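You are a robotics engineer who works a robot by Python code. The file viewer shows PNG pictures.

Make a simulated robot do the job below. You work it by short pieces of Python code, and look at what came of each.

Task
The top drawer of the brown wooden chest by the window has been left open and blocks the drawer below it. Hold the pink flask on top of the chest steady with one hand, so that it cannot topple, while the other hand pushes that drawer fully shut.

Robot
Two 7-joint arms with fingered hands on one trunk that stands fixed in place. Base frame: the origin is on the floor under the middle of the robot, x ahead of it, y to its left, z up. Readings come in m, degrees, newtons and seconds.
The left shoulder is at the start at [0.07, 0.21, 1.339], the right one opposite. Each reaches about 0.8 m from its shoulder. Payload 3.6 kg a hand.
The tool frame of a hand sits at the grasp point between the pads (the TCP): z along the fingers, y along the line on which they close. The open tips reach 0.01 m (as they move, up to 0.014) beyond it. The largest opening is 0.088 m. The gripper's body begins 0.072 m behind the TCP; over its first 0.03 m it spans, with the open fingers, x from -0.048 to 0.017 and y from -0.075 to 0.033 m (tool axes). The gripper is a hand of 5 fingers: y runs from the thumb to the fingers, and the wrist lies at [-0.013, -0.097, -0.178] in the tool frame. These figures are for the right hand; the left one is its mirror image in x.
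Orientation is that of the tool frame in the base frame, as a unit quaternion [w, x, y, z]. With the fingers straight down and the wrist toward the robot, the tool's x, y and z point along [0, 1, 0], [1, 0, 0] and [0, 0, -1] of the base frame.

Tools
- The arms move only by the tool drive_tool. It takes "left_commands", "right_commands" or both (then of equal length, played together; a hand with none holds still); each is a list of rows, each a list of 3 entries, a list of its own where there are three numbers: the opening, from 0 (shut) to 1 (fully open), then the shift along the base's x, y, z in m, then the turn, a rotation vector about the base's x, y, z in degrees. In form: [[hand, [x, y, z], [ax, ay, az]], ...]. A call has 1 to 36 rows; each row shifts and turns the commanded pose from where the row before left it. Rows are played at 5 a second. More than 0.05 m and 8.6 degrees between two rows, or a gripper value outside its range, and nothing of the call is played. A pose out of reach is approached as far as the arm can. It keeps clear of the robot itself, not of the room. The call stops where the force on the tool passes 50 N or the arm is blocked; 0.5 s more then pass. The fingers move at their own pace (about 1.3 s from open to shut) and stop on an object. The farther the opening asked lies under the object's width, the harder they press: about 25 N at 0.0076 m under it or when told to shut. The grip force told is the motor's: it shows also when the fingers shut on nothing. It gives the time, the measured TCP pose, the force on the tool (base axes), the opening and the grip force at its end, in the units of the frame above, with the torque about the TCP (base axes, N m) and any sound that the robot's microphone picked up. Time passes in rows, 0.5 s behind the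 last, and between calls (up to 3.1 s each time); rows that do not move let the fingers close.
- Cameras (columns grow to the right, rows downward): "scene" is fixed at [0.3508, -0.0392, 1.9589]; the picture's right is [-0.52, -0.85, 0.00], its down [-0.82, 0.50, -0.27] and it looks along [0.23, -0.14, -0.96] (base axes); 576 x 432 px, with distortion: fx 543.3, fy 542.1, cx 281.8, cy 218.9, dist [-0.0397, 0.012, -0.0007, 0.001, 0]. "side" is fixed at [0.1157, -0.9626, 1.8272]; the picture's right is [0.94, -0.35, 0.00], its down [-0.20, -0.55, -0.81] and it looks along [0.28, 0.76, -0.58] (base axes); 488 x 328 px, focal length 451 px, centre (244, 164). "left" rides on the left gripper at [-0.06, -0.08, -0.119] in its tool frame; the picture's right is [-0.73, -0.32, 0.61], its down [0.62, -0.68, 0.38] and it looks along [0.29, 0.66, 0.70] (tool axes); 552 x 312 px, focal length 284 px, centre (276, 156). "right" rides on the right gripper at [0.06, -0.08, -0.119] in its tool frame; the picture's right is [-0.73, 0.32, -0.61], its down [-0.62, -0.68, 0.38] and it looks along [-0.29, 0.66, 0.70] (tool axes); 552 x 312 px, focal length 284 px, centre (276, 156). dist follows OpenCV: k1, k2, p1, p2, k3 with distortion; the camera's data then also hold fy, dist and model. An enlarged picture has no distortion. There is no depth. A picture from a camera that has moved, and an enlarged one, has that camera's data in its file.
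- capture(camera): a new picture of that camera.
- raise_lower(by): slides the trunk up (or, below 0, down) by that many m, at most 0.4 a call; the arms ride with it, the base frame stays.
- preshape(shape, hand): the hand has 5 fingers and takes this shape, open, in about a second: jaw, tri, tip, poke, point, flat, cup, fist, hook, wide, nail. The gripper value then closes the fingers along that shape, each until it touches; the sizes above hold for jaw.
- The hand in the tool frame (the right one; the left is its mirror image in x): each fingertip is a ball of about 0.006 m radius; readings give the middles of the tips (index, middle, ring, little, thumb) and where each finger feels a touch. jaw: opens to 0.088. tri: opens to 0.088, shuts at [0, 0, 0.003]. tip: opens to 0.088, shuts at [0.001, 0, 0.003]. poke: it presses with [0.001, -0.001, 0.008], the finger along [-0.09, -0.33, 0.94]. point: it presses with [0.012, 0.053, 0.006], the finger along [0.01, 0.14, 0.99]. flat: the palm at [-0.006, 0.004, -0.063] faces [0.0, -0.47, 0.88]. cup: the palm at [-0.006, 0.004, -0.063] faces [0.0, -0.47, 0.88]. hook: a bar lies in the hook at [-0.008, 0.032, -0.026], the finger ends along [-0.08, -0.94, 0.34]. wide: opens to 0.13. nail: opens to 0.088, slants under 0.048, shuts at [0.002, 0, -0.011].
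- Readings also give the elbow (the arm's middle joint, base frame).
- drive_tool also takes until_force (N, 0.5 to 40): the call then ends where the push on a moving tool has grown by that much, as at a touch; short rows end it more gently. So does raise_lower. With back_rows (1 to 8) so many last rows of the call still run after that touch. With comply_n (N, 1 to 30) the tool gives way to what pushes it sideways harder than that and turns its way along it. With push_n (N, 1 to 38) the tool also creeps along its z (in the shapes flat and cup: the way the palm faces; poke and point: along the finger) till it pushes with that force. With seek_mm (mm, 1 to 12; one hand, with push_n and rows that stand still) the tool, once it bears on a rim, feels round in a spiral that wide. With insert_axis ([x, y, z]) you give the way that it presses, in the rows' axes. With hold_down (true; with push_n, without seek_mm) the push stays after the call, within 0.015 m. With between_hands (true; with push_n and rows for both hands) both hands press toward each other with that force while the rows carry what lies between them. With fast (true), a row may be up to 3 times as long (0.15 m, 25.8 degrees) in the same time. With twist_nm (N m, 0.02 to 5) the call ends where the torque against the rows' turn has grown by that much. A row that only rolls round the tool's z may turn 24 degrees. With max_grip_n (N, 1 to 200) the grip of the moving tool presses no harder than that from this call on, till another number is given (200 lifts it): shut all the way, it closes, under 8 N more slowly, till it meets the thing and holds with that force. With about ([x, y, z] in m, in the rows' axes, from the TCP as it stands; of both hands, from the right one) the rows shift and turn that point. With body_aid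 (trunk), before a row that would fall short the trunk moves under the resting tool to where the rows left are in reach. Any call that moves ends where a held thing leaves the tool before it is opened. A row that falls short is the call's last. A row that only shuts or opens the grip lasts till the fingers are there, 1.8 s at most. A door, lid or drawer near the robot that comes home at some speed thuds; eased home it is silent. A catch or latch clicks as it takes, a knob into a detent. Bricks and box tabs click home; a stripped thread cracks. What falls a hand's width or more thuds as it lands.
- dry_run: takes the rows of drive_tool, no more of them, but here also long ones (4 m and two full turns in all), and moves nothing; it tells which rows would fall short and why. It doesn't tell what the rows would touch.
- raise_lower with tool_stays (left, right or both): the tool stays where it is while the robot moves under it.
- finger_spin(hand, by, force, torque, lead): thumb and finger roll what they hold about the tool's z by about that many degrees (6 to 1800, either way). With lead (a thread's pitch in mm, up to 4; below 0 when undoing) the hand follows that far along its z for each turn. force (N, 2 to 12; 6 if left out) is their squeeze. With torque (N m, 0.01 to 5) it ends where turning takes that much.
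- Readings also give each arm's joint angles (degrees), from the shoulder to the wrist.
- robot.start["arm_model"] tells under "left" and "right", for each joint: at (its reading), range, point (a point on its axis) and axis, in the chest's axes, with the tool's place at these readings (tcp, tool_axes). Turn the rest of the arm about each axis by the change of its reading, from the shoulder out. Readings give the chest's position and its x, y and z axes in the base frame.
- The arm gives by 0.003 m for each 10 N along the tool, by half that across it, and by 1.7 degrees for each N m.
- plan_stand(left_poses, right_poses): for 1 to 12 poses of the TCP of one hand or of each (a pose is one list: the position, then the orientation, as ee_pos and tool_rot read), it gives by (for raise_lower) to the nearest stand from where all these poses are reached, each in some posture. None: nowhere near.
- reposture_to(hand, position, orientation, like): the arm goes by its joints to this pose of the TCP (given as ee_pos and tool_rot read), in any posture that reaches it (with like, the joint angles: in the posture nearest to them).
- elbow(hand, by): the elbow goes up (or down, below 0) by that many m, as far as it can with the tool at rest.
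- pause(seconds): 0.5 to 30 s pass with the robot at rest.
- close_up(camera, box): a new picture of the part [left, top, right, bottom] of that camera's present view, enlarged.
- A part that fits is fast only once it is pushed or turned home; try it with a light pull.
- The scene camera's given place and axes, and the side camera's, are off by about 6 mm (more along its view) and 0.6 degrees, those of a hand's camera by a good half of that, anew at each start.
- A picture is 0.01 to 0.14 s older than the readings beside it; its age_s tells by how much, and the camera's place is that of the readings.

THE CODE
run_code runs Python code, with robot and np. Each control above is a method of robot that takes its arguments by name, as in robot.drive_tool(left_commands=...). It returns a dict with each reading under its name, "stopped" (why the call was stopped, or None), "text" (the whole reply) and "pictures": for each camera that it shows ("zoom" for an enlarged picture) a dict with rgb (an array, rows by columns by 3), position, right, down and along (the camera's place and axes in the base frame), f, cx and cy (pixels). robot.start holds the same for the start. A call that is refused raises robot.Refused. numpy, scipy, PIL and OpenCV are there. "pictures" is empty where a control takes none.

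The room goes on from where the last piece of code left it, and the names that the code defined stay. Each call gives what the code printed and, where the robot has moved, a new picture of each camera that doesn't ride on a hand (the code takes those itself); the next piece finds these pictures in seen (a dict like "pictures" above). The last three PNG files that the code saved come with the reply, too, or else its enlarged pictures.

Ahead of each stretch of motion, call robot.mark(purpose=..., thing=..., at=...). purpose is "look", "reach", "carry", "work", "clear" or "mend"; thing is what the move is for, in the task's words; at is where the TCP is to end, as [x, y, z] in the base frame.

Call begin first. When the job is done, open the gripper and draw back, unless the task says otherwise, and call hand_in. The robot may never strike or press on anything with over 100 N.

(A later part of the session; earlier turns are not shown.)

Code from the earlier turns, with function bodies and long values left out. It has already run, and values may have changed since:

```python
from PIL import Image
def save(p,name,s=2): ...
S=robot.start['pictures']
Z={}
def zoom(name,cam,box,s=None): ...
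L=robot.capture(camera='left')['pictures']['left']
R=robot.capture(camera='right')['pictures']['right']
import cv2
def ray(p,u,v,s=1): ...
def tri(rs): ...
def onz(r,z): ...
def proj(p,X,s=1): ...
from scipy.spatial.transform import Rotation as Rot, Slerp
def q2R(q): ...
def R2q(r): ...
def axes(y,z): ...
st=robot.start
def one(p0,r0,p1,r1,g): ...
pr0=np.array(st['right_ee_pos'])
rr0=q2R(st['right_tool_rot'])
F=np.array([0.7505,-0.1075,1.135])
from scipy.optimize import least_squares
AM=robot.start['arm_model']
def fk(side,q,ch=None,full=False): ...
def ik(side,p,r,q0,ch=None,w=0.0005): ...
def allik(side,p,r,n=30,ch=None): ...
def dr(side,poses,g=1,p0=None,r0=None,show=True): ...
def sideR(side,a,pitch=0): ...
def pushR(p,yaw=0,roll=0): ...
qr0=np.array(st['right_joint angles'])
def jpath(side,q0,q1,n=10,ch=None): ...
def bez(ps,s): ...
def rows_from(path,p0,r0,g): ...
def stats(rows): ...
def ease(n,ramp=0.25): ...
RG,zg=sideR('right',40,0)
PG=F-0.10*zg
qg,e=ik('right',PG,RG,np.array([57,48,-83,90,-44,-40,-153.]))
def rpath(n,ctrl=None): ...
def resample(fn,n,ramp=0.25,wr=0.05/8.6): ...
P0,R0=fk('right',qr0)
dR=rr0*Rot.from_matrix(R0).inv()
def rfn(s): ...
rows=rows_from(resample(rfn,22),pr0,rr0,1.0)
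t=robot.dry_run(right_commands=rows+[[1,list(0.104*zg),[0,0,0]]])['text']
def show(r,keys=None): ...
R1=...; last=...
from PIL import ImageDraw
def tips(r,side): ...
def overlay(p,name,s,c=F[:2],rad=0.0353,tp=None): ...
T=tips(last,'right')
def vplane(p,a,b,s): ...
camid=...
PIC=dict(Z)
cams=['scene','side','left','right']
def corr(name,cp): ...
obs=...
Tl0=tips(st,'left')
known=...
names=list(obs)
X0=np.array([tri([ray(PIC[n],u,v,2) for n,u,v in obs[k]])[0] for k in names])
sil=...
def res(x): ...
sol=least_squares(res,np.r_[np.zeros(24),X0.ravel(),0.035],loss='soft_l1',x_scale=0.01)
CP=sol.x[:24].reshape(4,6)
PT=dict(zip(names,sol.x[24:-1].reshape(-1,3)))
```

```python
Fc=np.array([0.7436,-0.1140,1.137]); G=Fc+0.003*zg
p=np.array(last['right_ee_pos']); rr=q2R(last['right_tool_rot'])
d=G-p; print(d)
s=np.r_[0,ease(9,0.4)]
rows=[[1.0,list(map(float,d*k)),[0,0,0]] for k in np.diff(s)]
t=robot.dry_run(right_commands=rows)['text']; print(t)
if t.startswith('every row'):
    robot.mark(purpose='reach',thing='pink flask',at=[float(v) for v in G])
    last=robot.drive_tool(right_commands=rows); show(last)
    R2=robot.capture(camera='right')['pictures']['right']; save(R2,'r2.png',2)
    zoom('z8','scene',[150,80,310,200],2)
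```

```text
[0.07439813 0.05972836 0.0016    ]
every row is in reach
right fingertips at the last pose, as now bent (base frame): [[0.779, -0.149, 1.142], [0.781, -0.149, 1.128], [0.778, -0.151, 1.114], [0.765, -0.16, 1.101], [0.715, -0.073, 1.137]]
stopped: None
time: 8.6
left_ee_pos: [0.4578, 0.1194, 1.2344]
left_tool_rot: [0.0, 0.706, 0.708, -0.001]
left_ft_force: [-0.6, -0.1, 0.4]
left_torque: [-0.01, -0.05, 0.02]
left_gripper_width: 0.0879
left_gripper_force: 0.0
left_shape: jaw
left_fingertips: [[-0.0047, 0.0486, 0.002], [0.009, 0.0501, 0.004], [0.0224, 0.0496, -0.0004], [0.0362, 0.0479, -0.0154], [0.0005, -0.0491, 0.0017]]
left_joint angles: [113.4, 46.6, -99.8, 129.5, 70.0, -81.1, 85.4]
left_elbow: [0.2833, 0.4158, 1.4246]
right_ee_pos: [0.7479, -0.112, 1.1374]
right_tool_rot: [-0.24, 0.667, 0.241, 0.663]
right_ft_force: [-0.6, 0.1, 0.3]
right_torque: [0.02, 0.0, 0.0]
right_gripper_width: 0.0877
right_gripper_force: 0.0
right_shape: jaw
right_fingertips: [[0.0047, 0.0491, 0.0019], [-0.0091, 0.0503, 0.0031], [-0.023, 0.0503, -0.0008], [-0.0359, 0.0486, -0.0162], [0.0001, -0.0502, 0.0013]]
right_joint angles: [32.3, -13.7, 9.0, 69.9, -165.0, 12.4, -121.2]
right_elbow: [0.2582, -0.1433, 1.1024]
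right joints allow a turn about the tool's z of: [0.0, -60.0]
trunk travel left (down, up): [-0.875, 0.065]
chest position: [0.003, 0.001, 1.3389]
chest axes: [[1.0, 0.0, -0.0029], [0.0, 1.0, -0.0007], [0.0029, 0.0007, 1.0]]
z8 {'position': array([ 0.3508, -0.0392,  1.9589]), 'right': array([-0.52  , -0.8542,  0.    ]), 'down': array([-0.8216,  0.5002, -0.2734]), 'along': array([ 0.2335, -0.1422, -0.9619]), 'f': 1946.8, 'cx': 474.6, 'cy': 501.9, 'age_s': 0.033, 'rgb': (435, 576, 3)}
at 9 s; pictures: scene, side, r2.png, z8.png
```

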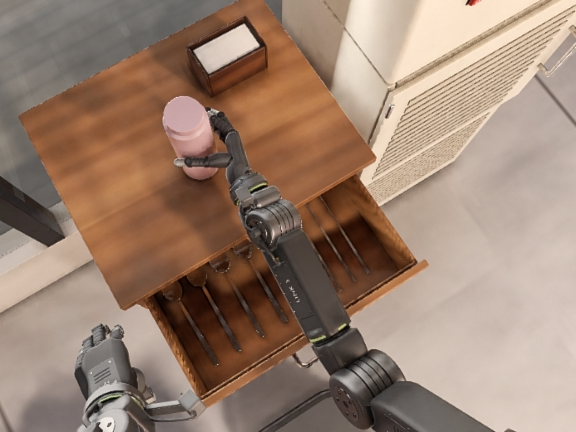

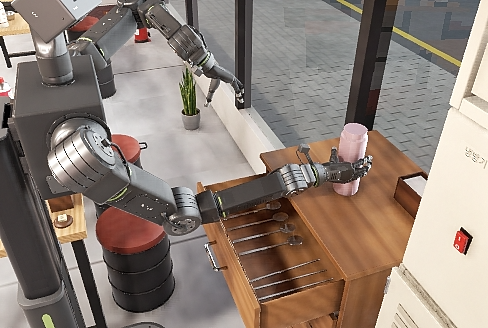

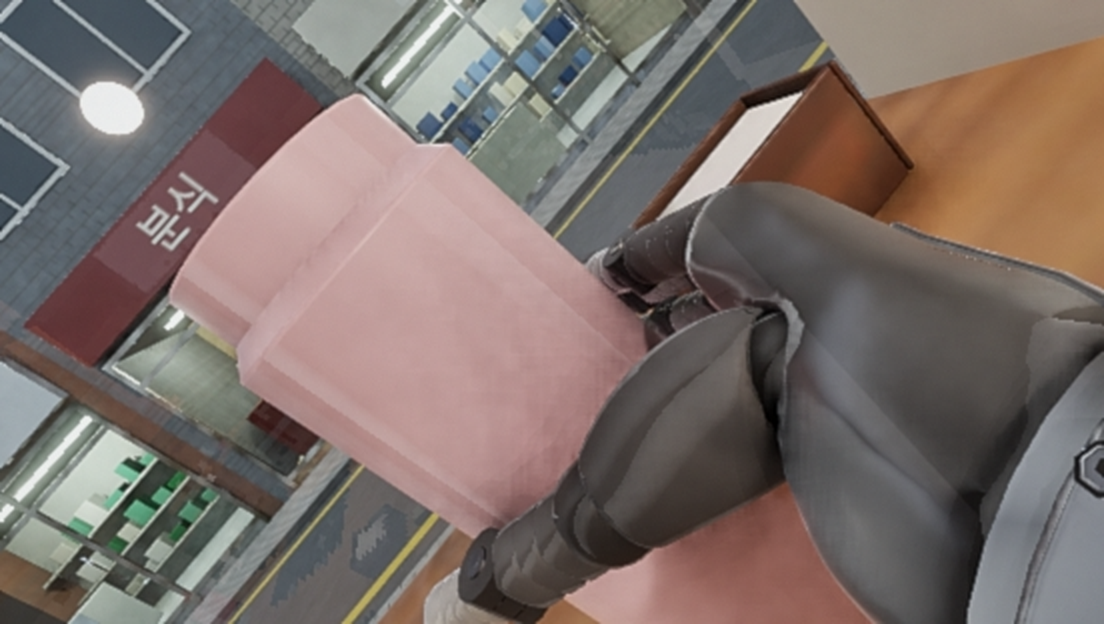

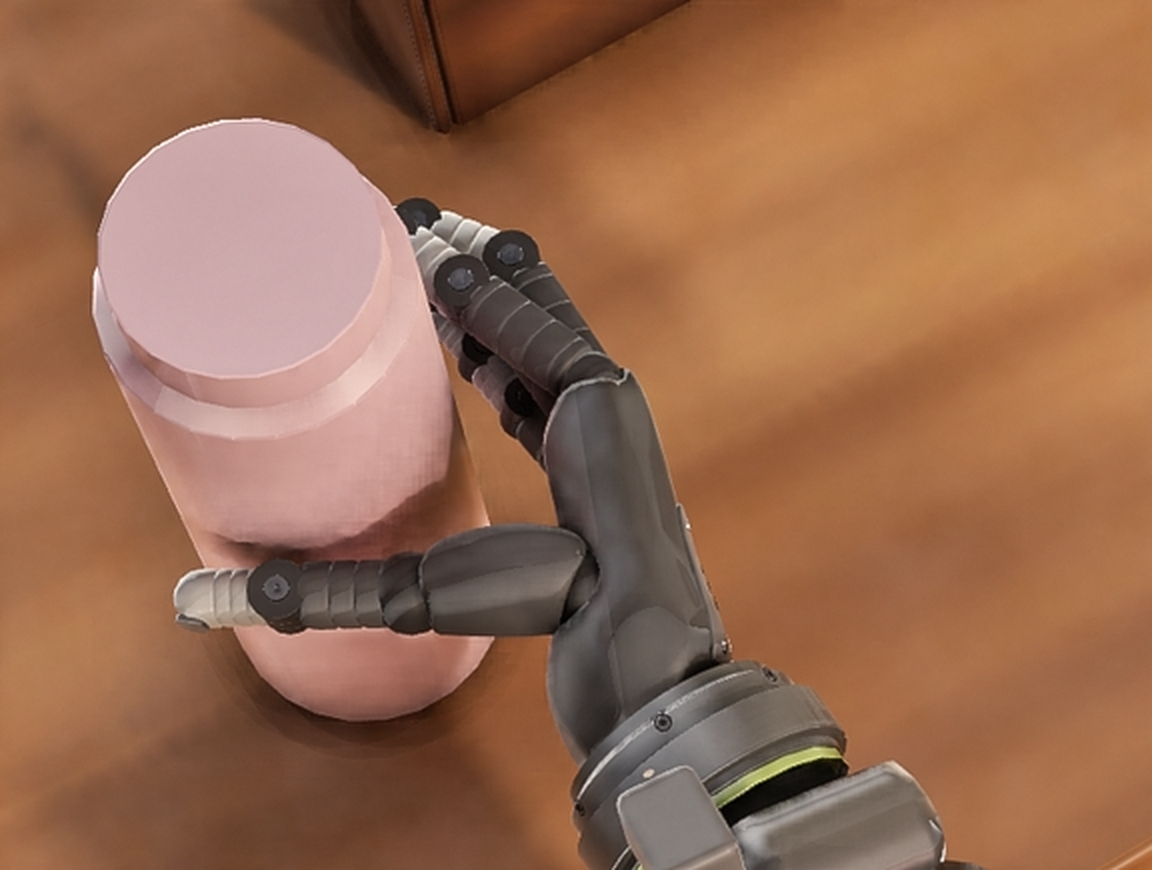

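```python
robot.mark(purpose='work',thing='pink flask (hold it steady)',at=last['right_ee_pos'])
last=robot.drive_tool(right_commands=[[0.0,[0,0,0],[0,0,0]]],max_grip_n=7.5); show(last)
zoom('z9','scene',[150,80,310,200],2); zoom('z10','side',[270,110,390,210],2)
```

```text
stopped: None
time: 10.3
left_ee_pos: [0.4578, 0.1194, 1.2344]
left_tool_rot: [0.0, 0.706, 0.708, -0.001]
left_ft_force: [-0.5, 0.0, -0.5]
left_mean force: [0.03, 0.23, -0.07]
left_torque: [0.0, -0.01, 0.01]
left_gripper_width: 0.0879
left_gripper_force: 0.1
left_shape: jaw
left_fingertips: [[-0.0047, 0.0486, 0.002], [0.009, 0.0501, 0.004], [0.0224, 0.0496, -0.0004], [0.0362, 0.0479, -0.0154], [0.0005, -0.0491, 0.0017]]
left_joint angles: [113.4, 46.6, -99.8, 129.5, 70.0, -81.1, 85.4]
left_elbow: [0.2833, 0.4158, 1.4246]
right_ee_pos: [0.7478, -0.1122, 1.1371]
right_tool_rot: [-0.24, 0.666, 0.242, 0.663]
right_ft_force: [0.4, -0.2, -0.2]
right_mean force: [0.11, -0.24, 0.17]
right_torque: [-0.05, -0.05, 0.03]
right_gripper_width: 0.0654
right_gripper_force: 7.4
right_shape: jaw
right_fingertips: [[0.005, 0.0369, 0.004], [-0.0087, 0.0383, 0.003], [-0.0224, 0.0376, -0.0006], [-0.0363, 0.0378, -0.0115], [-0.0006, -0.0379, 0.003]]
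right_touch: [[0.0046, 0.0325, 0.0039], [-0.009, 0.0328, 0.0025], [-0.0225, 0.0327, 0.0], [-0.036, 0.0322, -0.0127], [0.0001, -0.0336, 0.0018]]
right_joint angles: [32.3, -13.6, 9.0, 69.8, -164.9, 12.3, -121.2]
right_elbow: [0.2582, -0.1433, 1.1024]
right joints allow a turn about the tool's z of: [0.0, -60.0]
trunk travel left (down, up): [-0.875, 0.065]
chest position: [0.003, 0.0009, 1.3389]
chest axes: [[1.0, 0.0, -0.0029], [0.0, 1.0, -0.0007], [0.0029, 0.0007, 1.0]]
z9 {'position': array([ 0.3508, -0.0392,  1.9589]), 'right': array([-0.52  , -0.8542,  0.    ]), 'down': array([-0.8216,  0.5002, -0.2734]), 'along': array([ 0.2335, -0.1422, -0.9619]), 'f': 1946.8, 'cx': 474.6, 'cy': 501.9, 'age_s': 0.04, 'rgb': (435, 576, 3)}
z10 {'position': array([ 0.1157, -0.9626,  1.8272]), 'right': array([ 0.937 , -0.3494,  0.    ]), 'down': array([-0.2034, -0.5453, -0.8132]), 'along': array([ 0.2842,  0.7619, -0.582 ]), 'f': 1477.9, 'cx': -38.1, 'cy': 177.1, 'age_s': 0.051, 'rgb': (328, 488, 3)}
at 10 s; pictures: scene, side, z9.png, z10.png
```

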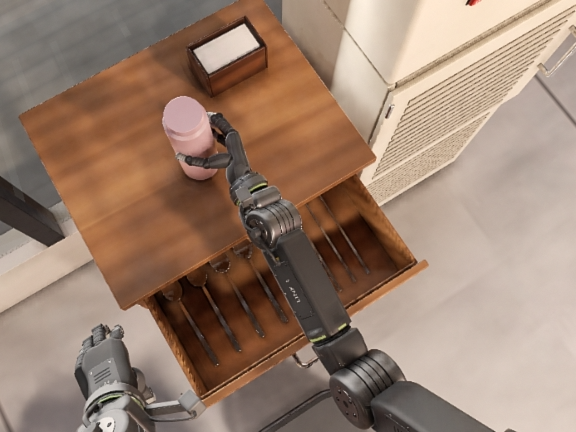

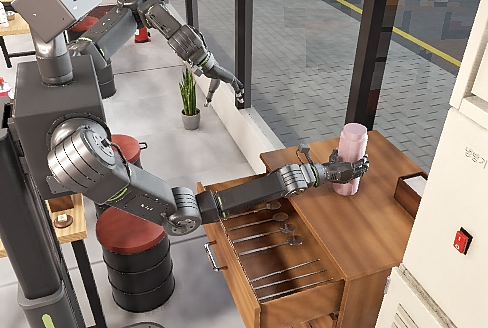

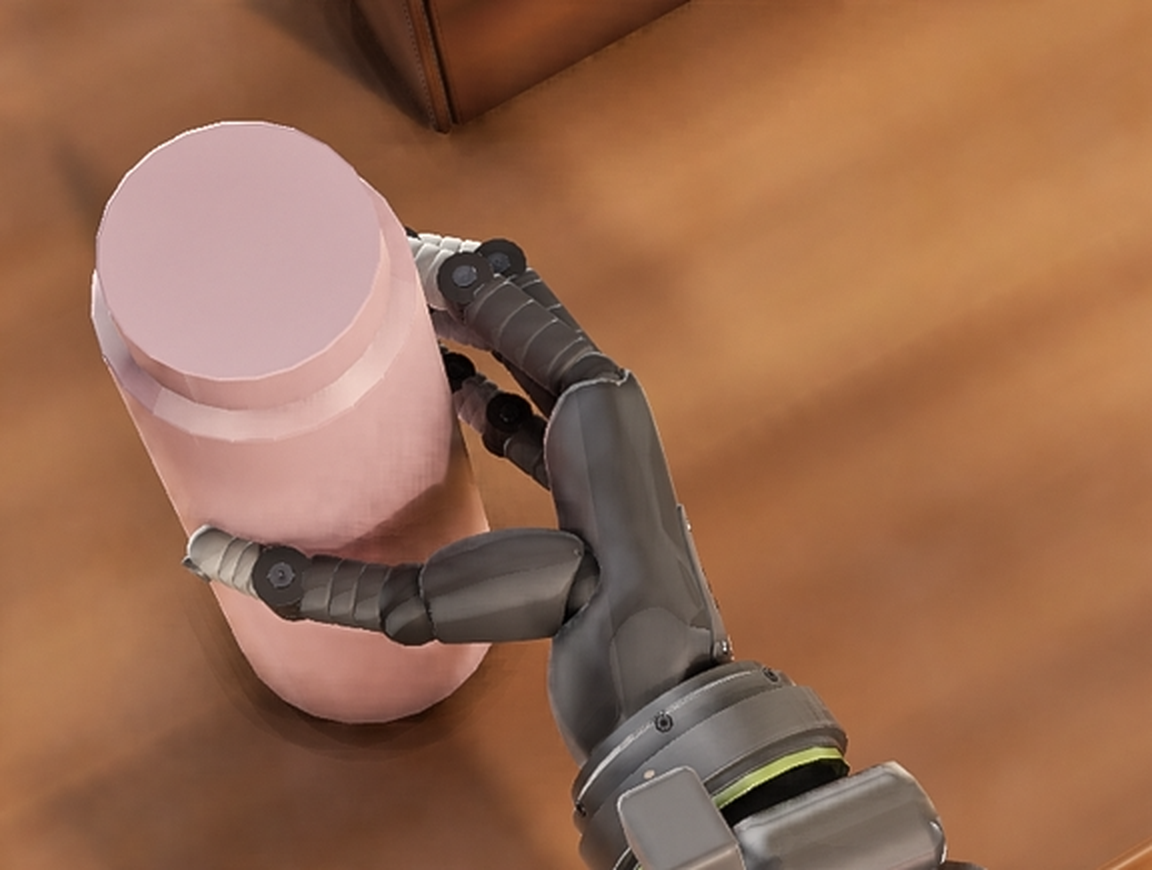

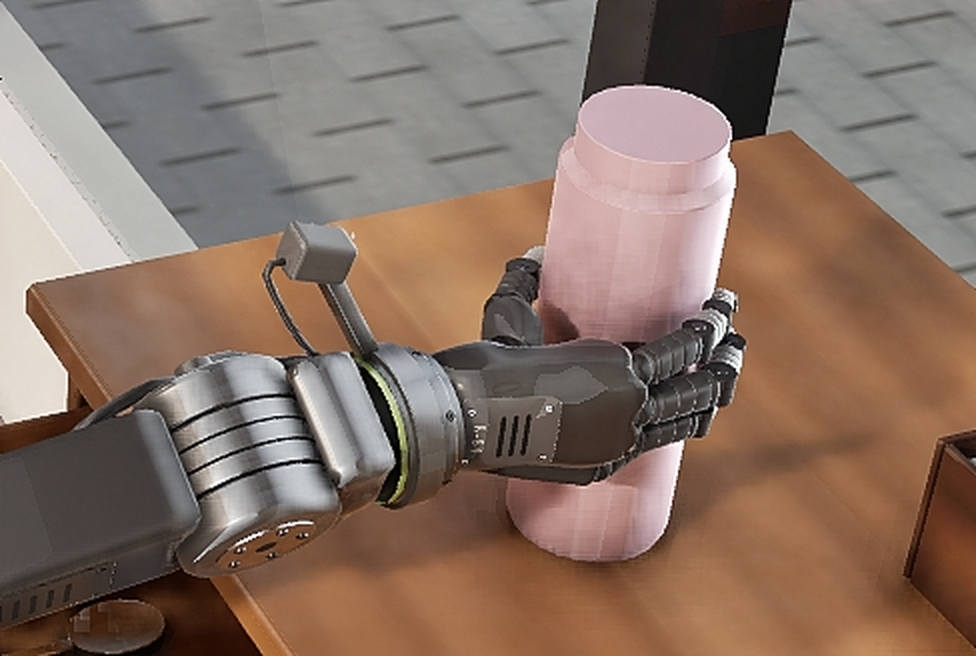

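```python
import itertools
pl=np.array(last['left_ee_pos']); rl=q2R(last['left_tool_rot'])
fist=np.array(list(itertools.product((-0.023,0.048),(-0.044,0.0,0.035),(-0.109,-0.06,-0.01))))
camL=np.array([-0.06,-0.08,-0.119]); wrL=np.array([0.013,-0.097,-0.178]); SH=np.array([0.071,0.211,1.339])
_,_,rp,_=fk('right',last['right_joint angles'],full=True)
def segd(X,a,b):
    t=np.clip((X-a)@(b-a)/((b-a)@(b-a)),0,1); return np.linalg.norm(X-a-t*(b-a))
def boxd(X,lo,hi): return np.linalg.norm(np.maximum(0,np.maximum(np.array(lo)-X,X-np.array(hi))),axis=-1)
def check(path):
    o=[]
    for P_,R_ in path:
        H=P_+R_.apply(fist); c=P_+R_.apply(camL); w=P_+R_.apply(wrL)
        o.append([boxd(H,[0.362,-0.38,0.84],[0.6,0.1,0.99]).min(),boxd(H,[0.322,-0.19,0.89],[0.37,-0.072,0.915]).min(),min(segd(c,rp[1],rp[3]),segd(c,rp[3],rp[5])),min(segd(w,rp[1],rp[3]),segd(w,rp[3],rp[5])),np.linalg.norm(w-SH)])
    return np.min(o,0).round(3)
LP=np.array([0.318,0.0,0.895])
cands={}
for p,yaw in ((60,-15),(65,-15),(60,-25)):
  r=pushR(p,yaw); sl=Slerp([0,1],Rot.concatenate([rl,r]))
  for ci,ctrl in enumerate(([[0.45,0.08,1.05],[0.27,0.03,1.08]],[[0.46,0.09,1.03],[0.25,0.04,1.07]],[[0.44,0.06,1.06],[0.26,0.02,1.06]])):
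   for ex in (1,2):
    fn=lambda s,ctrl=ctrl,sl=sl,ex=ex:(bez([pl]+ctrl+[LP],s),sl(s**ex))
    path=resample(fn,18); rows=rows_from(path,pl,rl,1.0); cands[p,yaw,ci,ex]=(path,rows)
    t=robot.dry_run(left_commands=rows+[[1,[0.28,0,0],[0,0,0]]])['text'].split('\n')[0]
    print(p,yaw,ci,ex,check([fn(s) for s in np.linspace(0,1,40)]),t[:170])
```

```text
60 -15 0 1 [0.007 0.044 0.148 0.23  0.238] left hand would fall short: row 9, 10, 11, 12, 13, 14, 15, 16, 17, 18, 19 (row 9: joint 4, 6 at its end (1 is at the shoulder); short by 0.009 m and 1.0 degrees; another 
60 -15 0 2 [0.007 0.044 0.137 0.219 0.246] left hand would fall short: row 11, 12, 13, 14, 15, 16, 17, 18, 19 (row 11: joint 3, 4, 6 at its end (1 is at the shoulder); short by 0.024 m and 3.0 degrees; another pos
60 -15 1 1 [0.007 0.044 0.156 0.238 0.238] left hand would fall short: row 9, 10, 11, 12, 13, 14, 15, 16, 17, 18, 19 (row 9: joint 3, 4, 6 at its end (1 is at the shoulder); short by 0.007 m and 1.0 degrees; anoth
60 -15 1 2 [0.007 0.044 0.145 0.226 0.245] left hand would fall short: row 10, 11, 12, 13, 14, 15, 16, 17, 18, 19 (row 10: joint 3, 4, 6 at its end (1 is at the shoulder); short by 0.007 m and 1.0 degrees; another
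60 -15 2 1 [0.007 0.044 0.141 0.225 0.24 ] left hand would fall short: row 10, 11, 12, 13, 14, 15, 16, 17, 18, 19 (row 10: joint 3, 4, 6 at its end (1 is at the shoulder); short by 0.018 m and 2.0 degrees; another
60 -15 2 2 [0.007 0.044 0.13  0.214 0.25 ] left hand would fall short: row 11, 12, 13, 14, 15, 16, 17, 18, 19 (row 11: joint 3, 6, 7 at its end (1 is at the shoulder); short by 0.015 m and 2.0 degrees; another pos
65 -15 0 1 [0.005 0.043 0.145 0.225 0.239] left hand would fall short: row 10, 11, 12, 13, 14, 15, 16, 17, 18, 19 (row 10: joint 3, 4, 6 at its end (1 is at the shoulder); short by 0.01 m and 1.0 degrees; another 
65 -15 0 2 [0.005 0.043 0.135 0.216 0.248] left hand would fall short: row 11, 12, 13, 14, 15, 16, 17, 18, 19 (row 11: joint 3, 6 at its end (1 is at the shoulder); short by 0.009 m and 1.0 degrees; another postur
65 -15 1 1 [0.005 0.043 0.154 0.23  0.239] left hand would fall short: row 10, 11, 12, 13, 14, 15, 16, 17, 18, 19 (row 10: joint 3, 4, 6 at its end (1 is at the shoulder); short by 0.019 m and 2.0 degrees; another
65 -15 1 2 [0.005 0.043 0.143 0.222 0.246] left hand would fall short: row 11, 12, 13, 14, 15, 16, 17, 18, 19 (row 11: joint 3, 4, 6 at its end (1 is at the shoulder); short by 0.019 m and 2.0 degrees; another pos
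65 -15 2 1 [0.005 0.043 0.139 0.221 0.242] left hand would fall short: row 11, 12, 13, 14, 15, 16, 17, 18, 19 (row 11: joint 3, 4, 6 at its end (1 is at the shoulder); short by 0.028 m and 2.0 degrees; another pos
65 -15 2 2 [0.005 0.043 0.129 0.211 0.251] left hand would fall short: row 12, 13, 14, 15, 16, 17, 18, 19 (row 12: joint 3, 6, 7 at its end (1 is at the shoulder); short by 0.026 m and 3.0 degrees; another posture
60 -25 0 1 [0.001 0.041 0.164 0.248 0.234] left hand would fall short: row 9, 10, 11, 12, 13, 14, 15, 16, 17, 18, 19 (row 9: joint 4, 6 at its end (1 is at the shoulder); short by 0.027 m and 3.0 degrees; another 
60 -25 0 2 [0.001 0.041 0.148 0.233 0.243] left hand would fall short: row 10, 11, 12, 13, 14, 15, 16, 17, 18, 19 (row 10: joint 3, 4, 6 at its end (1 is at the shoulder); short by 0.007 m and 1.0 degrees; another
60 -25 1 1 [0.001 0.041 0.172 0.255 0.234] left hand would fall short: row 9, 10, 11, 12, 13, 14, 15, 16, 17, 18, 19 (row 9: joint 4, 6 at its end (1 is at the shoulder); short by 0.019 m and 2.0 degrees; another 
60 -25 1 2 [0.001 0.041 0.155 0.24  0.242] left hand would fall short: row 10, 11, 12, 13, 14, 15, 16, 17, 18, 19 (row 10: joint 3, 4, 6 at its end (1 is at the shoulder); short by 0.013 m and 2.0 degrees; another
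60 -25 2 1 [0.001 0.041 0.156 0.242 0.236] left hand would fall short: row 9, 10, 11, 12, 13, 14, 15, 16, 17, 18, 19 (row 9: joint 4, 6 at its end (1 is at the shoulder); short by 0.018 m and 2.0 degrees; another 
60 -25 2 2 [0.001 0.041 0.14  0.226 0.247] left hand would fall short: row 11, 12, 13, 14, 15, 16, 17, 18, 19 (row 11: joint 3, 4, 6 at its end (1 is at the shoulder); short by 0.026 m and 4.0 degrees; another pos
at 10 s; pictures: scene, side
```

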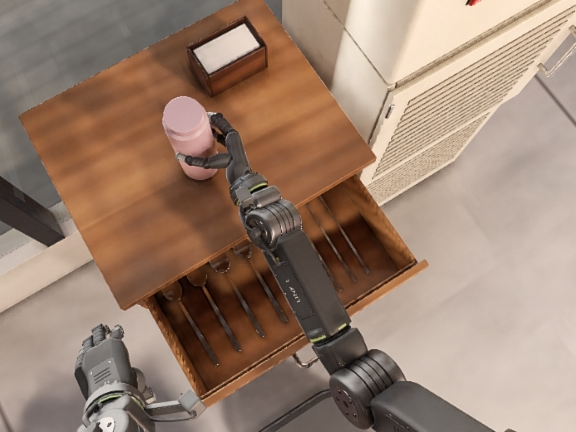

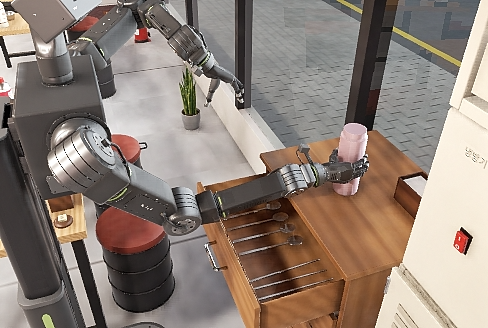

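```python
from scipy.optimize import minimize
# fist hull (rounded: the front corner is cut off)
fyz=[(0.035,-0.075),(0.035,-0.045),(0.02,-0.015),(-0.005,-0.01),(-0.044,-0.03),(-0.044,-0.109),(0.0,-0.109)]
fist=np.array([[x,y,z] for x in(-0.023,0.048) for y,z in fyz])
def mk(x,LP,p,yaw):
    c1,c2=x[0:3],x[3:6]; rv=(pushR(p,yaw)*rl.inv()).as_rotvec()
    return lambda s:(bez([pl,c1,c2,LP],s),Rot.from_rotvec(bez([np.zeros(3),x[6:9],x[9:12],rv],s))*rl)
def cost(x,LP,p,yaw,dmin):
    fn=mk(x,LP,p,yaw); path=[fn(s) for s in np.linspace(0,1,21)]
    c=sum(np.linalg.norm(b[0]-a[0])+0.12*(b[1]*a[1].inv()).magnitude() for a,b in zip(path,path[1:]))
    for P_,R_ in path[:-1]:
        H=P_+R_.apply(fist); cm=P_+R_.apply(camL); w=P_+R_.apply(wrL)
        sd=np.maximum(np.maximum(0.362-H[:,0],H[:,2]-0.99),H[:,1]-0.1).min()
        c+=3000*(max(0,0.028-sd)**2+max(0,dmin-np.linalg.norm(w-SH))**2+max(0,0.125-min(segd(cm,rp[1],rp[3]),segd(cm,rp[3],rp[5])))**2)
    return c+0.02*np.sum(x[6:]**2)
cands={}
for LP_,p,yaw,dmin in (([0.312,0.0,0.89],65,-15,0.262),([0.312,0.0,0.89],70,-10,0.275),([0.312,0.02,0.885],75,-10,0.275)):
    LP_=np.array(LP_)
    o=minimize(cost,np.r_[0.44,0.06,1.06,0.26,0.02,1.06,np.zeros(6)],args=(LP_,p,yaw,dmin),method='L-BFGS-B',options=dict(maxiter=40))
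    fn=mk(o.x,LP_,p,yaw); path=resample(fn,18); rows=rows_from(path,pl,rl,1.0); cands[p]=(path,rows,o.x)
    print(p,o.x.round(2),stats(rows),check([fn(s) for s in np.linspace(0,1,40)]))
    print(robot.dry_run(left_commands=rows+[[1,[0.29,0,0],[0,0,0]]])['text'].split('\n')[0][:220])
```

```text
65 [ 0.43  0.03  1.03  0.27  0.04  1.06 -0.   -0.   -0.    0.02  0.    0.01] (18, np.float64(0.032), np.float64(3.9), np.float64(0.409)) [0.025 0.047 0.125 0.208 0.262]
left hand would fall short: row 12, 13, 14, 15, 16, 17, 18, 19 (row 12: joint 3, 6 at its end (1 is at the shoulder); short by 0.023 m and 3.0 degrees; another posture of the arm reaches the last pose; with body_aid the 
70 [ 0.55  0.01  1.01  0.24  0.09  1.06  0.   -0.06  0.    0.07 -0.11  0.16] (18, np.float64(0.032), np.float64(3.2), np.float64(0.442)) [0.024 0.047 0.124 0.206 0.274]
left hand would fall short: row 12, 13, 14, 15, 16, 17, 18, 19 (row 12: joint 3, 6 at its end (1 is at the shoulder); short by 0.026 m and 2.0 degrees; another posture of the arm reaches the last pose; with body_aid the 
75 [ 0.56  0.01  1.05  0.23  0.07  1.06  0.   -0.03 -0.    0.07  0.03  0.17] (18, np.float64(0.032), np.float64(3.2), np.float64(0.443)) [0.02  0.067 0.124 0.206 0.274]
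left hand would fall short: row 13, 14, 15, 16, 17, 18, 19 (row 13: joint 3, 6 at its end (1 is at the shoulder); short by 0.028 m and 3.0 degrees; another posture of the arm reaches the last pose; with body_aid the robo
at 10 s; pictures: scene, side
```

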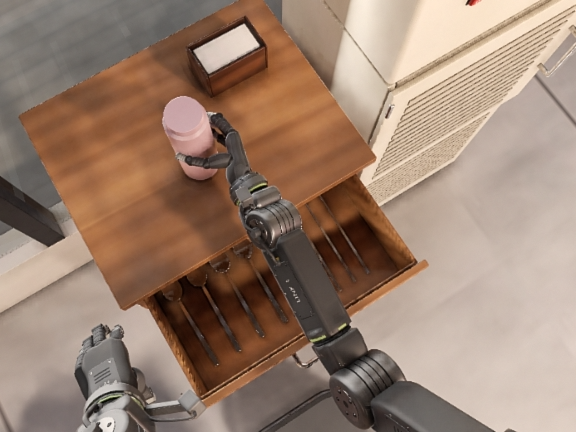

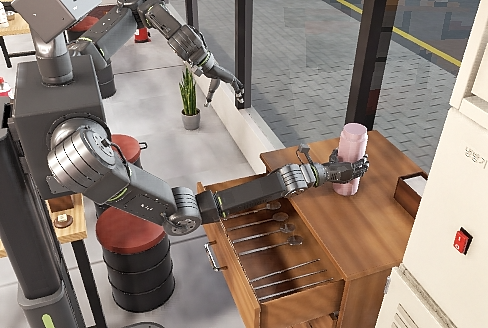

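```python
ql=np.array(last['left_joint angles']); ql[5]=-80.9
Pm,Rm_=fk('left',ql); dRl=rl*Rot.from_matrix(Rm_).inv(); dPl=pl-Pm
rgL=np.array(AM['left']['range'])
def mkq(x,qe):
    def qf(s): return bez([ql,x[:7]*50,x[7:]*50,qe],s)
    def fn(s):
        P,Rt=fk('left',qf(s)); return P+dPl*(1-s),Rot.from_rotvec(dRl.as_rotvec()*(1-s))*Rot.from_matrix(Rt)
    return qf,fn
def costq(x,qe):
    qf,fn=mkq(x,qe); ss=np.linspace(0,1,17); c=0; prev=None
    for s in ss:
        q=qf(s); P_,Rt=fk('left',q)
        if prev is not None: c+=16*(np.sum((P_-prev[0])**2)*2+np.sum(np.radians(q-prev[1])**2)*0.03)
        prev=(P_,q)
        H=P_+fist@Rt.T; cm=P_+Rt@camL
        sd=np.maximum(np.maximum(0.362-H[:,0],H[:,2]-0.99),H[:,1]-0.1).min()
        if s<1: c+=3000*(max(0,0.03-sd)**2+max(0,0.125-min(segd(cm,rp[1],rp[3]),segd(cm,rp[3],rp[5])))**2)
        c+=0.003*(max(0,q[3]-139)**2+max(0,abs(q[5])-max(68,81-50*s))**2)
    return c
cands={}
for p,yaw,seed in ((60,-20,[5,29,-80,111,-57,-59,84.]),(60,-35,[5,35,-80,111,-57,-45,84.]),(70,-25,[5,29,-80,111,-45,-55,70.])):
    LP_=np.array([0.308,0.0,0.89]); r=pushR(p,yaw)
    qe,e=ik('left',LP_,r,np.array(seed))
    o=minimize(costq,np.r_[ql+(qe-ql)/3,ql+(qe-ql)*2/3]/50,args=(qe,),method='L-BFGS-B',options=dict(maxiter=40))
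    qf,fn=mkq(o.x,qe); path=resample(fn,18); rows=rows_from(path,pl,rl,1.0); cands[p,yaw]=(path,rows,o.x,qe)
    print(p,yaw,qe.round(0),stats(rows),check([fn(s) for s in np.linspace(0,1,40)]))
    for s in np.linspace(0,1,7): print('  ',qf(s).round(0),fn(s)[0].round(3),fn(s)[1].as_matrix()[:,2].round(2),fn(s)[1].as_matrix()[:,1].round(2))
    print(robot.dry_run(left_commands=rows+[[1,[0.29,0,0],[0,0,0]]])['text'].split('\n')[0][:220])
```

```text
60 -20 [  4.  32. -80. 113. -59. -59.  86.] (18, np.float64(0.057), np.float64(13.8), np.float64(0.545)) [0.    0.049 0.127 0.208 0.257]
   [ 113.   47. -100.  130.   70.  -81.   85.] [0.458 0.119 1.234] [-0. -0. -1.] [ 1.  0. -0.]
   [100.  44. -94. 120.  72. -69.  81.] [0.477 0.071 1.196] [-0.15 -0.22 -0.96] [ 0.99 -0.09 -0.13]
   [ 93.  42. -96. 125.  51. -66.  69.] [0.484 0.052 1.157] [ 0.08 -0.04 -1.  ] [ 0.91 -0.4   0.09]
   [  87.   38. -102.  134.   17.  -67.   57.] [0.469 0.018 1.149] [ 0.54  0.05 -0.84] [ 0.57 -0.76  0.32]
   [  75.   35. -105.  140.  -20.  -68.   51.] [ 0.422 -0.031  1.166] [ 0.82 -0.15 -0.56] [ 0.2  -0.84  0.51]
   [  49.   33. -100.  136.  -49.  -67.   59.] [ 0.385 -0.052  1.134] [ 0.84 -0.27 -0.48] [ 0.21 -0.65  0.73]
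   [  4.  32. -80. 113. -59. -59.  86.] [ 0.308 -0.     0.89 ] [ 0.47 -0.17 -0.87] [ 0.81 -0.3   0.5 ]
every row is in reach
60 -35 [  7.  39. -79. 114. -55. -42.  83.] (18, np.float64(0.054), np.float64(15.1), np.float64(0.523)) [0.    0.051 0.173 0.24  0.26 ]
   [ 113.   47. -100.  130.   70.  -81.   85.] [0.458 0.119 1.234] [-0. -0. -1.] [ 1.  0. -0.]
   [ 99.  46. -95. 121.  72. -65.  83.] [0.473 0.067 1.188] [-0.17 -0.29 -0.94] [ 0.98 -0.08 -0.15]
   [ 94.  45. -98. 125.  52. -56.  68.] [0.478 0.047 1.156] [ 0.05 -0.16 -0.99] [ 0.89 -0.44  0.12]
   [  90.   44. -104.  134.   19.  -50.   52.] [0.461 0.018 1.149] [ 0.51 -0.08 -0.86] [ 0.44 -0.84  0.33]
   [  79.   43. -107.  140.  -16.  -47.   43.] [ 0.416 -0.027  1.158] [ 0.79 -0.27 -0.55] [-0.04 -0.92  0.39]
   [  54.   41. -100.  136.  -44.  -45.   50.] [ 0.38  -0.051  1.12 ] [ 0.8  -0.38 -0.46] [-0.06 -0.82  0.57]
   [  7.  39. -79. 114. -55. -42.  83.] [ 0.308 -0.     0.89 ] [ 0.41 -0.29 -0.87] [ 0.71 -0.5   0.5 ]
every row is in reach
70 -25 [  5.  33. -75. 118. -39. -57.  70.] (18, np.float64(0.057), np.float64(11.9), np.float64(0.516)) [0.    0.047 0.126 0.21  0.256]
   [ 113.   47. -100.  130.   70.  -81.   85.] [0.458 0.119 1.234] [-0. -0. -1.] [ 1.  0. -0.]
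   [ 97.  44. -92. 115.  80. -71.  81.] [0.479 0.074 1.19 ] [-0.27 -0.29 -0.92] [ 0.96 -0.   -0.28]
   [ 91.  41. -91. 118.  68. -68.  74.] [0.473 0.049 1.155] [-0.19 -0.18 -0.97] [ 0.96 -0.22 -0.15]
   [ 87.  38. -94. 129.  41. -68.  66.] [0.452 0.02  1.139] [ 0.15 -0.02 -0.99] [ 0.82 -0.56  0.14]
   [ 76.  36. -96. 139.   9. -68.  61.] [ 0.414 -0.027  1.146] [ 0.49 -0.14 -0.86] [ 0.53 -0.74  0.42]
   [ 51.  34. -91. 139. -20. -65.  61.] [ 0.387 -0.054  1.12 ] [ 0.59 -0.31 -0.75] [ 0.47 -0.62  0.62]
   [  5.  33. -75. 118. -39. -57.  70.] [ 0.308 -0.     0.89 ] [ 0.31 -0.14 -0.94] [ 0.85 -0.4   0.34]
every row is in reach
at 10 s; pictures: scene, side
```

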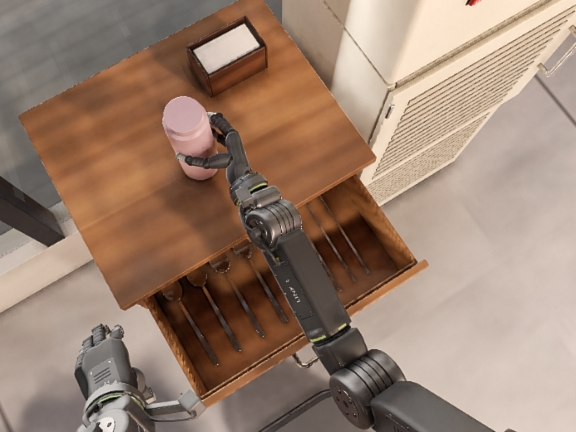

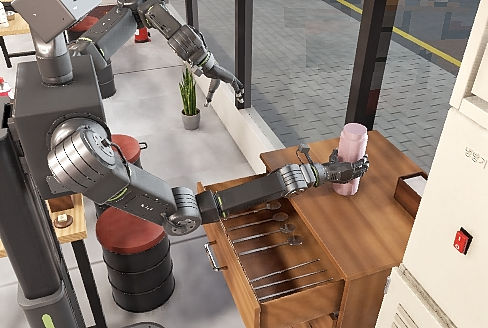

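```python
import time
t0=time.time()
dR0=rl*pushR(90).inv()
def mk2(ctrl,LP_,mid,end):
    def fn(s):
        a=bez([[90,0,0],mid,mid,end],s) if False else bez([[90,0,0],mid,end],s)
        return bez([pl]+ctrl+[LP_],s),Rot.from_rotvec(dR0.as_rotvec()*(1-s))*pushR(*a)
    return fn
cands={}
routes={'over':([[0.44,0.03,1.04],[0.26,0.01,1.07]],[0.310,0.0,0.89]),
        'over2':([[0.42,0.05,1.06],[0.26,0.03,1.06]],[0.310,0.01,0.89]),
        'side':([[0.42,0.20,1.02],[0.26,0.16,0.93]],[0.310,0.02,0.89])}
for rn,(ctrl,LP_) in routes.items():
  for mid,end in (([90,0,0],[90,0,0]),([95,-15,0],[80,-20,0]),([95,-35,0],[75,-30,0]),([90,-50,0],[70,-35,0]),([100,-20,0],[70,-20,0]),([90,-20,-20],[70,-20,-15]),([90,-20,20],[70,-20,15])):
    fn=mk2(ctrl,np.array(LP_),mid,end); path=resample(fn,16); rows=rows_from(path,pl,rl,1.0)
    t=robot.dry_run(left_commands=rows+[[1,[0.29,0,0],[0,0,0]]])['text'].split('\n')[0]
    cands[rn,tuple(mid),tuple(end)]=(fn,path,rows)
    i=t.find('(row'); print(rn,mid,end,check([fn(s) for s in np.linspace(0,1,50)]),t[max(i,0):][:95])
print(time.time()-t0)
```

```text
over [90, 0, 0] [90, 0, 0] [0.017 0.049 0.095 0.164 0.274] every row is in reach
over [95, -15, 0] [80, -20, 0] [0.011 0.045 0.128 0.205 0.263] (row 13: joint 3, 6 at its end (1 is at the shoulder); short by 0.031 m and 2.0 degrees; anothe
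over [95, -35, 0] [75, -30, 0] [0.009 0.046 0.155 0.229 0.256] every row is in reach
over [90, -50, 0] [70, -35, 0] [0.01  0.047 0.177 0.249 0.252] every row is in reach
over [100, -20, 0] [70, -20, 0] [0.019 0.046 0.134 0.215 0.26 ] (row 12: joint 3, 6 at its end (1 is at the shoulder); short by 0.03 m and 4.0 degrees; another
over [90, -20, -20] [70, -20, -15] [0.015 0.052 0.165 0.252 0.247] every row is in reach
over [90, -20, 20] [70, -20, 15] [0.025 0.039 0.114 0.182 0.273] (row 11: the arm would meet the robot's body; short by 0.018 m and 2.0 degrees; another posture
over2 [90, 0, 0] [90, 0, 0] [0.017 0.059 0.109 0.174 0.258] every row is in reach
over2 [95, -15, 0] [80, -20, 0] [0.011 0.055 0.144 0.218 0.249] (row 12: joint 3, 6 at its end (1 is at the shoulder); short by 0.011 m and 1.0 degrees; anothe
over2 [95, -35, 0] [75, -30, 0] [0.009 0.055 0.172 0.243 0.243] every row is in reach
over2 [90, -50, 0] [70, -35, 0] [0.01  0.057 0.194 0.262 0.239] every row is in reach
over2 [100, -20, 0] [70, -20, 0] [0.019 0.056 0.151 0.229 0.246] (row 11: joint 3, 6 at its end (1 is at the shoulder); short by 0.011 m and 2.0 degrees; anothe
over2 [90, -20, -20] [70, -20, -15] [0.015 0.062 0.18  0.266 0.234] (row 9: joint 4 at its end (1 is at the shoulder); short by 0.032 m and 3.0 degrees; another po
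over2 [90, -20, 20] [70, -20, 15] [0.025 0.048 0.132 0.198 0.257] (row 11: the arm would meet the robot's body; short by 0.023 m and 2.0 degrees; another posture
side [90, 0, 0] [90, 0, 0] [0.011 0.069 0.14  0.183 0.247] (row 12: joint 3, 6 at its end (1 is at the shoulder); short by 0.035 m and 2.0 degrees; anothe
side [95, -15, 0] [80, -20, 0] [0.011 0.065 0.187 0.232 0.249] every row is in reach
side [95, -35, 0] [75, -30, 0] [0.009 0.065 0.213 0.259 0.254] every row is in reach
side [90, -50, 0] [70, -35, 0] [0.01  0.067 0.232 0.278 0.256] every row is in reach
side [100, -20, 0] [70, -20, 0] [0.019 0.066 0.207 0.253 0.251] every row is in reach
side [90, -20, -20] [70, -20, -15] [0.015 0.072 0.214 0.282 0.253] every row is in reach
side [90, -20, 20] [70, -20, 15] [0.02  0.057 0.21  0.23  0.243] (row 9: joint 3, 4, 6 at its end (1 is at the shoulder); short by 0.011 m and 1.0 degrees; anot
11.704529523849487
at 10 s; pictures: scene, side
```

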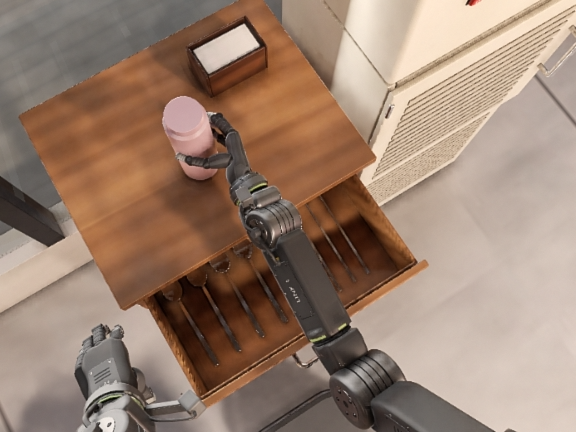

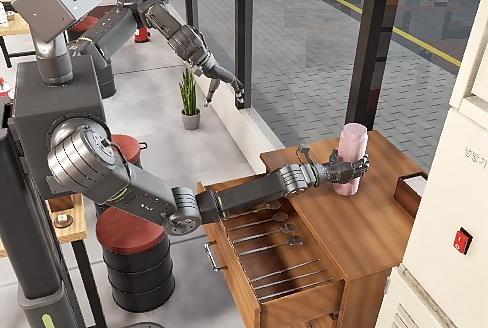

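```python
cands={}
for ci,ctrl in enumerate(([[0.42,0.20,1.01],[0.25,0.17,0.92]],[[0.42,0.17,1.02],[0.25,0.17,0.93]],[[0.43,0.22,0.99],[0.26,0.20,0.90]])):
  for mid,end in (([95,-25,0],[65,-20,0]),([95,-20,0],[60,-15,0]),([95,-30,0],[70,-15,0]),([90,-30,0],[60,-20,0])):
    fn=mk2(ctrl,np.array([0.300,0.005,0.89]),mid,end); path=resample(fn,17); rows=rows_from(path,pl,rl,1.0)
    t=robot.dry_run(left_commands=rows+[[1,[0.30,0,0],[0,0,0]],[1,[-0.15,0.03,0.01],[0,0,0]]])['text'].split('\n')[0]
    cands[ci,tuple(mid),tuple(end)]=(fn,path,rows)
    i=t.find('(row'); print(ci,mid,end,stats(rows),check([fn(s) for s in np.linspace(0,1,80)]),t[max(i,0):][:95])
```

```text
0 [95, -25, 0] [65, -20, 0] (17, np.float64(0.036), np.float64(3.8), np.float64(0.482)) [0.027 0.055 0.212 0.256 0.248] every row is in reach
0 [95, -20, 0] [60, -15, 0] (17, np.float64(0.037), np.float64(4.3), np.float64(0.482)) [0.027 0.055 0.215 0.259 0.246] every row is in reach
0 [95, -30, 0] [70, -15, 0] (17, np.float64(0.036), np.float64(3.4), np.float64(0.481)) [0.025 0.053 0.193 0.235 0.25 ] every row is in reach
0 [90, -30, 0] [60, -20, 0] (17, np.float64(0.036), np.float64(4.0), np.float64(0.482)) [0.028 0.056 0.223 0.268 0.245] every row is in reach
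1 [95, -25, 0] [65, -20, 0] (17, np.float64(0.035), np.float64(3.8), np.float64(0.467)) [0.022 0.055 0.212 0.256 0.245] every row is in reach
1 [95, -20, 0] [60, -15, 0] (17, np.float64(0.036), np.float64(4.2), np.float64(0.467)) [0.021 0.055 0.215 0.259 0.242] every row is in reach
1 [95, -30, 0] [70, -15, 0] (17, np.float64(0.035), np.float64(3.4), np.float64(0.467)) [0.021 0.053 0.193 0.235 0.247] every row is in reach
1 [90, -30, 0] [60, -20, 0] (17, np.float64(0.035), np.float64(4.0), np.float64(0.467)) [0.024 0.056 0.223 0.268 0.242] every row is in reach
2 [95, -25, 0] [65, -20, 0] (17, np.float64(0.038), np.float64(3.8), np.float64(0.509)) [0.028 0.055 0.212 0.256 0.262] every row is in reach
2 [95, -20, 0] [60, -15, 0] (17, np.float64(0.039), np.float64(4.2), np.float64(0.509)) [0.029 0.055 0.215 0.259 0.259] every row is in reach
2 [95, -30, 0] [70, -15, 0] (17, np.float64(0.038), np.float64(3.3), np.float64(0.509)) [0.027 0.053 0.193 0.235 0.264] every row is in reach
2 [90, -30, 0] [60, -20, 0] (17, np.float64(0.038), np.float64(4.0), np.float64(0.509)) [0.032 0.056 0.223 0.268 0.259] every row is in reach
at 10 s; pictures: scene, side
```

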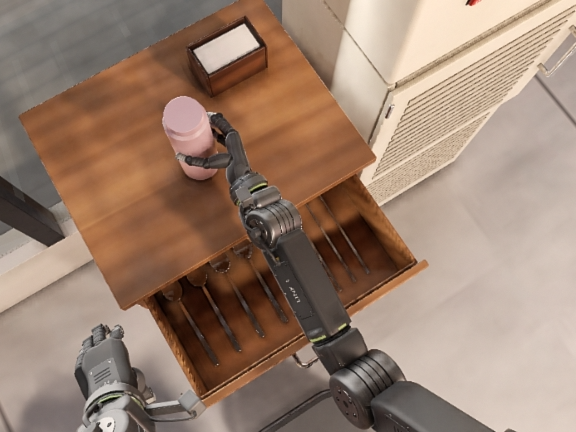

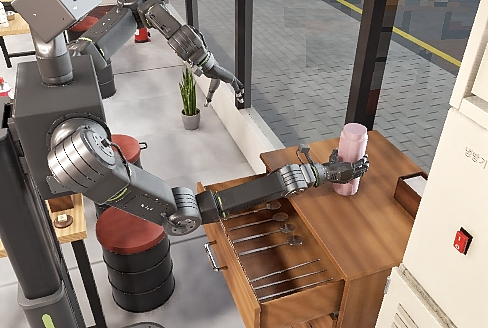

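```python
fn=cands[2,(95,-20,0),(60,-15,0)][0]
robot.mark(purpose='reach',thing='top drawer',at=[0.300,0.005,0.89])
last=robot.preshape(shape='fist',hand='left'); print(last['stopped'],last['left_fingertips'],last['left_gripper_width'],last['left_ee_pos'],last['right_gripper_force'])
rows=rows_from(resample(fn,20),pl,rl,1.0); print(stats(rows))
t=robot.dry_run(left_commands=rows+[[1,[0.30,0,0],[0,0,0]]])['text']; print(t)
if t.startswith('every row'):
    last=robot.drive_tool(left_commands=rows); show(last)
    L1=robot.capture(camera='left')['pictures']['left']; save(L1,'l1.png',2)
    zoom('z11','scene',[120,280,380,432],2); zoom('z12','side',[120,160,330,328],2)
```

```text
None [[-0.0053, -0.0049, -0.0467], [0.0083, -0.0065, -0.0425], [0.0211, -0.0089, -0.0466], [0.032, -0.0089, -0.0513], [-0.0182, 0.0177, -0.0175]] 0.0 [0.4578, 0.1194, 1.2344] 8.2
(20, np.float64(0.033), np.float64(3.6), np.float64(0.509))
every row is in reach
left fingertips at the last pose, as now bent (base frame): [[0.572, 0.006, 0.928], [0.576, 0.018, 0.924], [0.575, 0.032, 0.927], [0.576, 0.043, 0.93], [0.602, -0.016, 0.914]]
stopped: None
time: 16.9
left_ee_pos: [0.2998, 0.0037, 0.8892]
left_tool_rot: [0.204, 0.767, 0.588, 0.157]
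left_ft_force: [0.2, -0.2, 0.0]
left_torque: [0.06, 0.01, -0.01]
left_gripper_width: 0.0807
left_gripper_force: 0.1
left_shape: fist
left_fingertips: [[-0.0057, -0.0047, -0.0485], [0.0079, -0.0064, -0.0481], [0.0212, -0.0078, -0.0519], [0.0309, -0.0089, -0.0553], [-0.017, 0.0149, -0.0158]]
left_joint angles: [10.8, 31.1, -90.2, 112.5, -57.6, -71.6, 91.4]
left_elbow: [0.1212, 0.3427, 1.0645]
right_ee_pos: [0.7478, -0.1124, 1.1372]
right_tool_rot: [-0.24, 0.667, 0.241, 0.663]
right_ft_force: [-0.2, 0.4, 1.1]
right_torque: [-0.01, -0.03, -0.03]
right_gripper_width: 0.0647
right_gripper_force: 7.6
right_shape: jaw
right_fingertips: [[0.0049, 0.0388, 0.004], [-0.0087, 0.0383, 0.003], [-0.0224, 0.0376, -0.0006], [-0.0363, 0.0378, -0.0115], [-0.0006, -0.0379, 0.003]]
right_touch: [[0.0057, 0.0342, 0.0038], [-0.0091, 0.0339, 0.0035], [-0.0225, 0.0329, 0.0002], [-0.0359, 0.0328, -0.0133], [-0.0004, -0.0342, 0.0023]]
right_joint angles: [32.5, -13.8, 9.4, 69.4, -164.3, 12.2, -122.2]
right_elbow: [0.2533, -0.1421, 1.1003]
left joints allow a turn about the tool's z of: [210.0, -70.0]
trunk travel left (down, up): [-0.875, 0.065]
chest position: [0.0035, 0.0018, 1.3391]
chest axes: [[1.0, 0.0, -0.002], [0.0, 1.0, -0.0005], [0.002, 0.0005, 1.0]]
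z11 {'position': array([ 0.3508, -0.0392,  1.9589]), 'right': array([-0.52  , -0.8542,  0.    ]), 'down': array([-0.8216,  0.5002, -0.2734]), 'along': array([ 0.2335, -0.1422, -0.9619]), 'f': 1192.7, 'cx': 359.0, 'cy': -62.7, 'age_s': 0.036, 'rgb': (435, 576, 3)}
z12 {'position': array([ 0.1157, -0.9626,  1.8272]), 'right': array([ 0.937 , -0.3494,  0.    ]), 'down': array([-0.2034, -0.5453, -0.8132]), 'along': array([ 0.2842,  0.7619, -0.582 ]), 'f': 879.7, 'cx': 281.1, 'cy': 7.8, 'age_s': 0.047, 'rgb': (328, 488, 3)}
at 17 s; pictures: scene, side, l1.png, z11.png, z12.png
```

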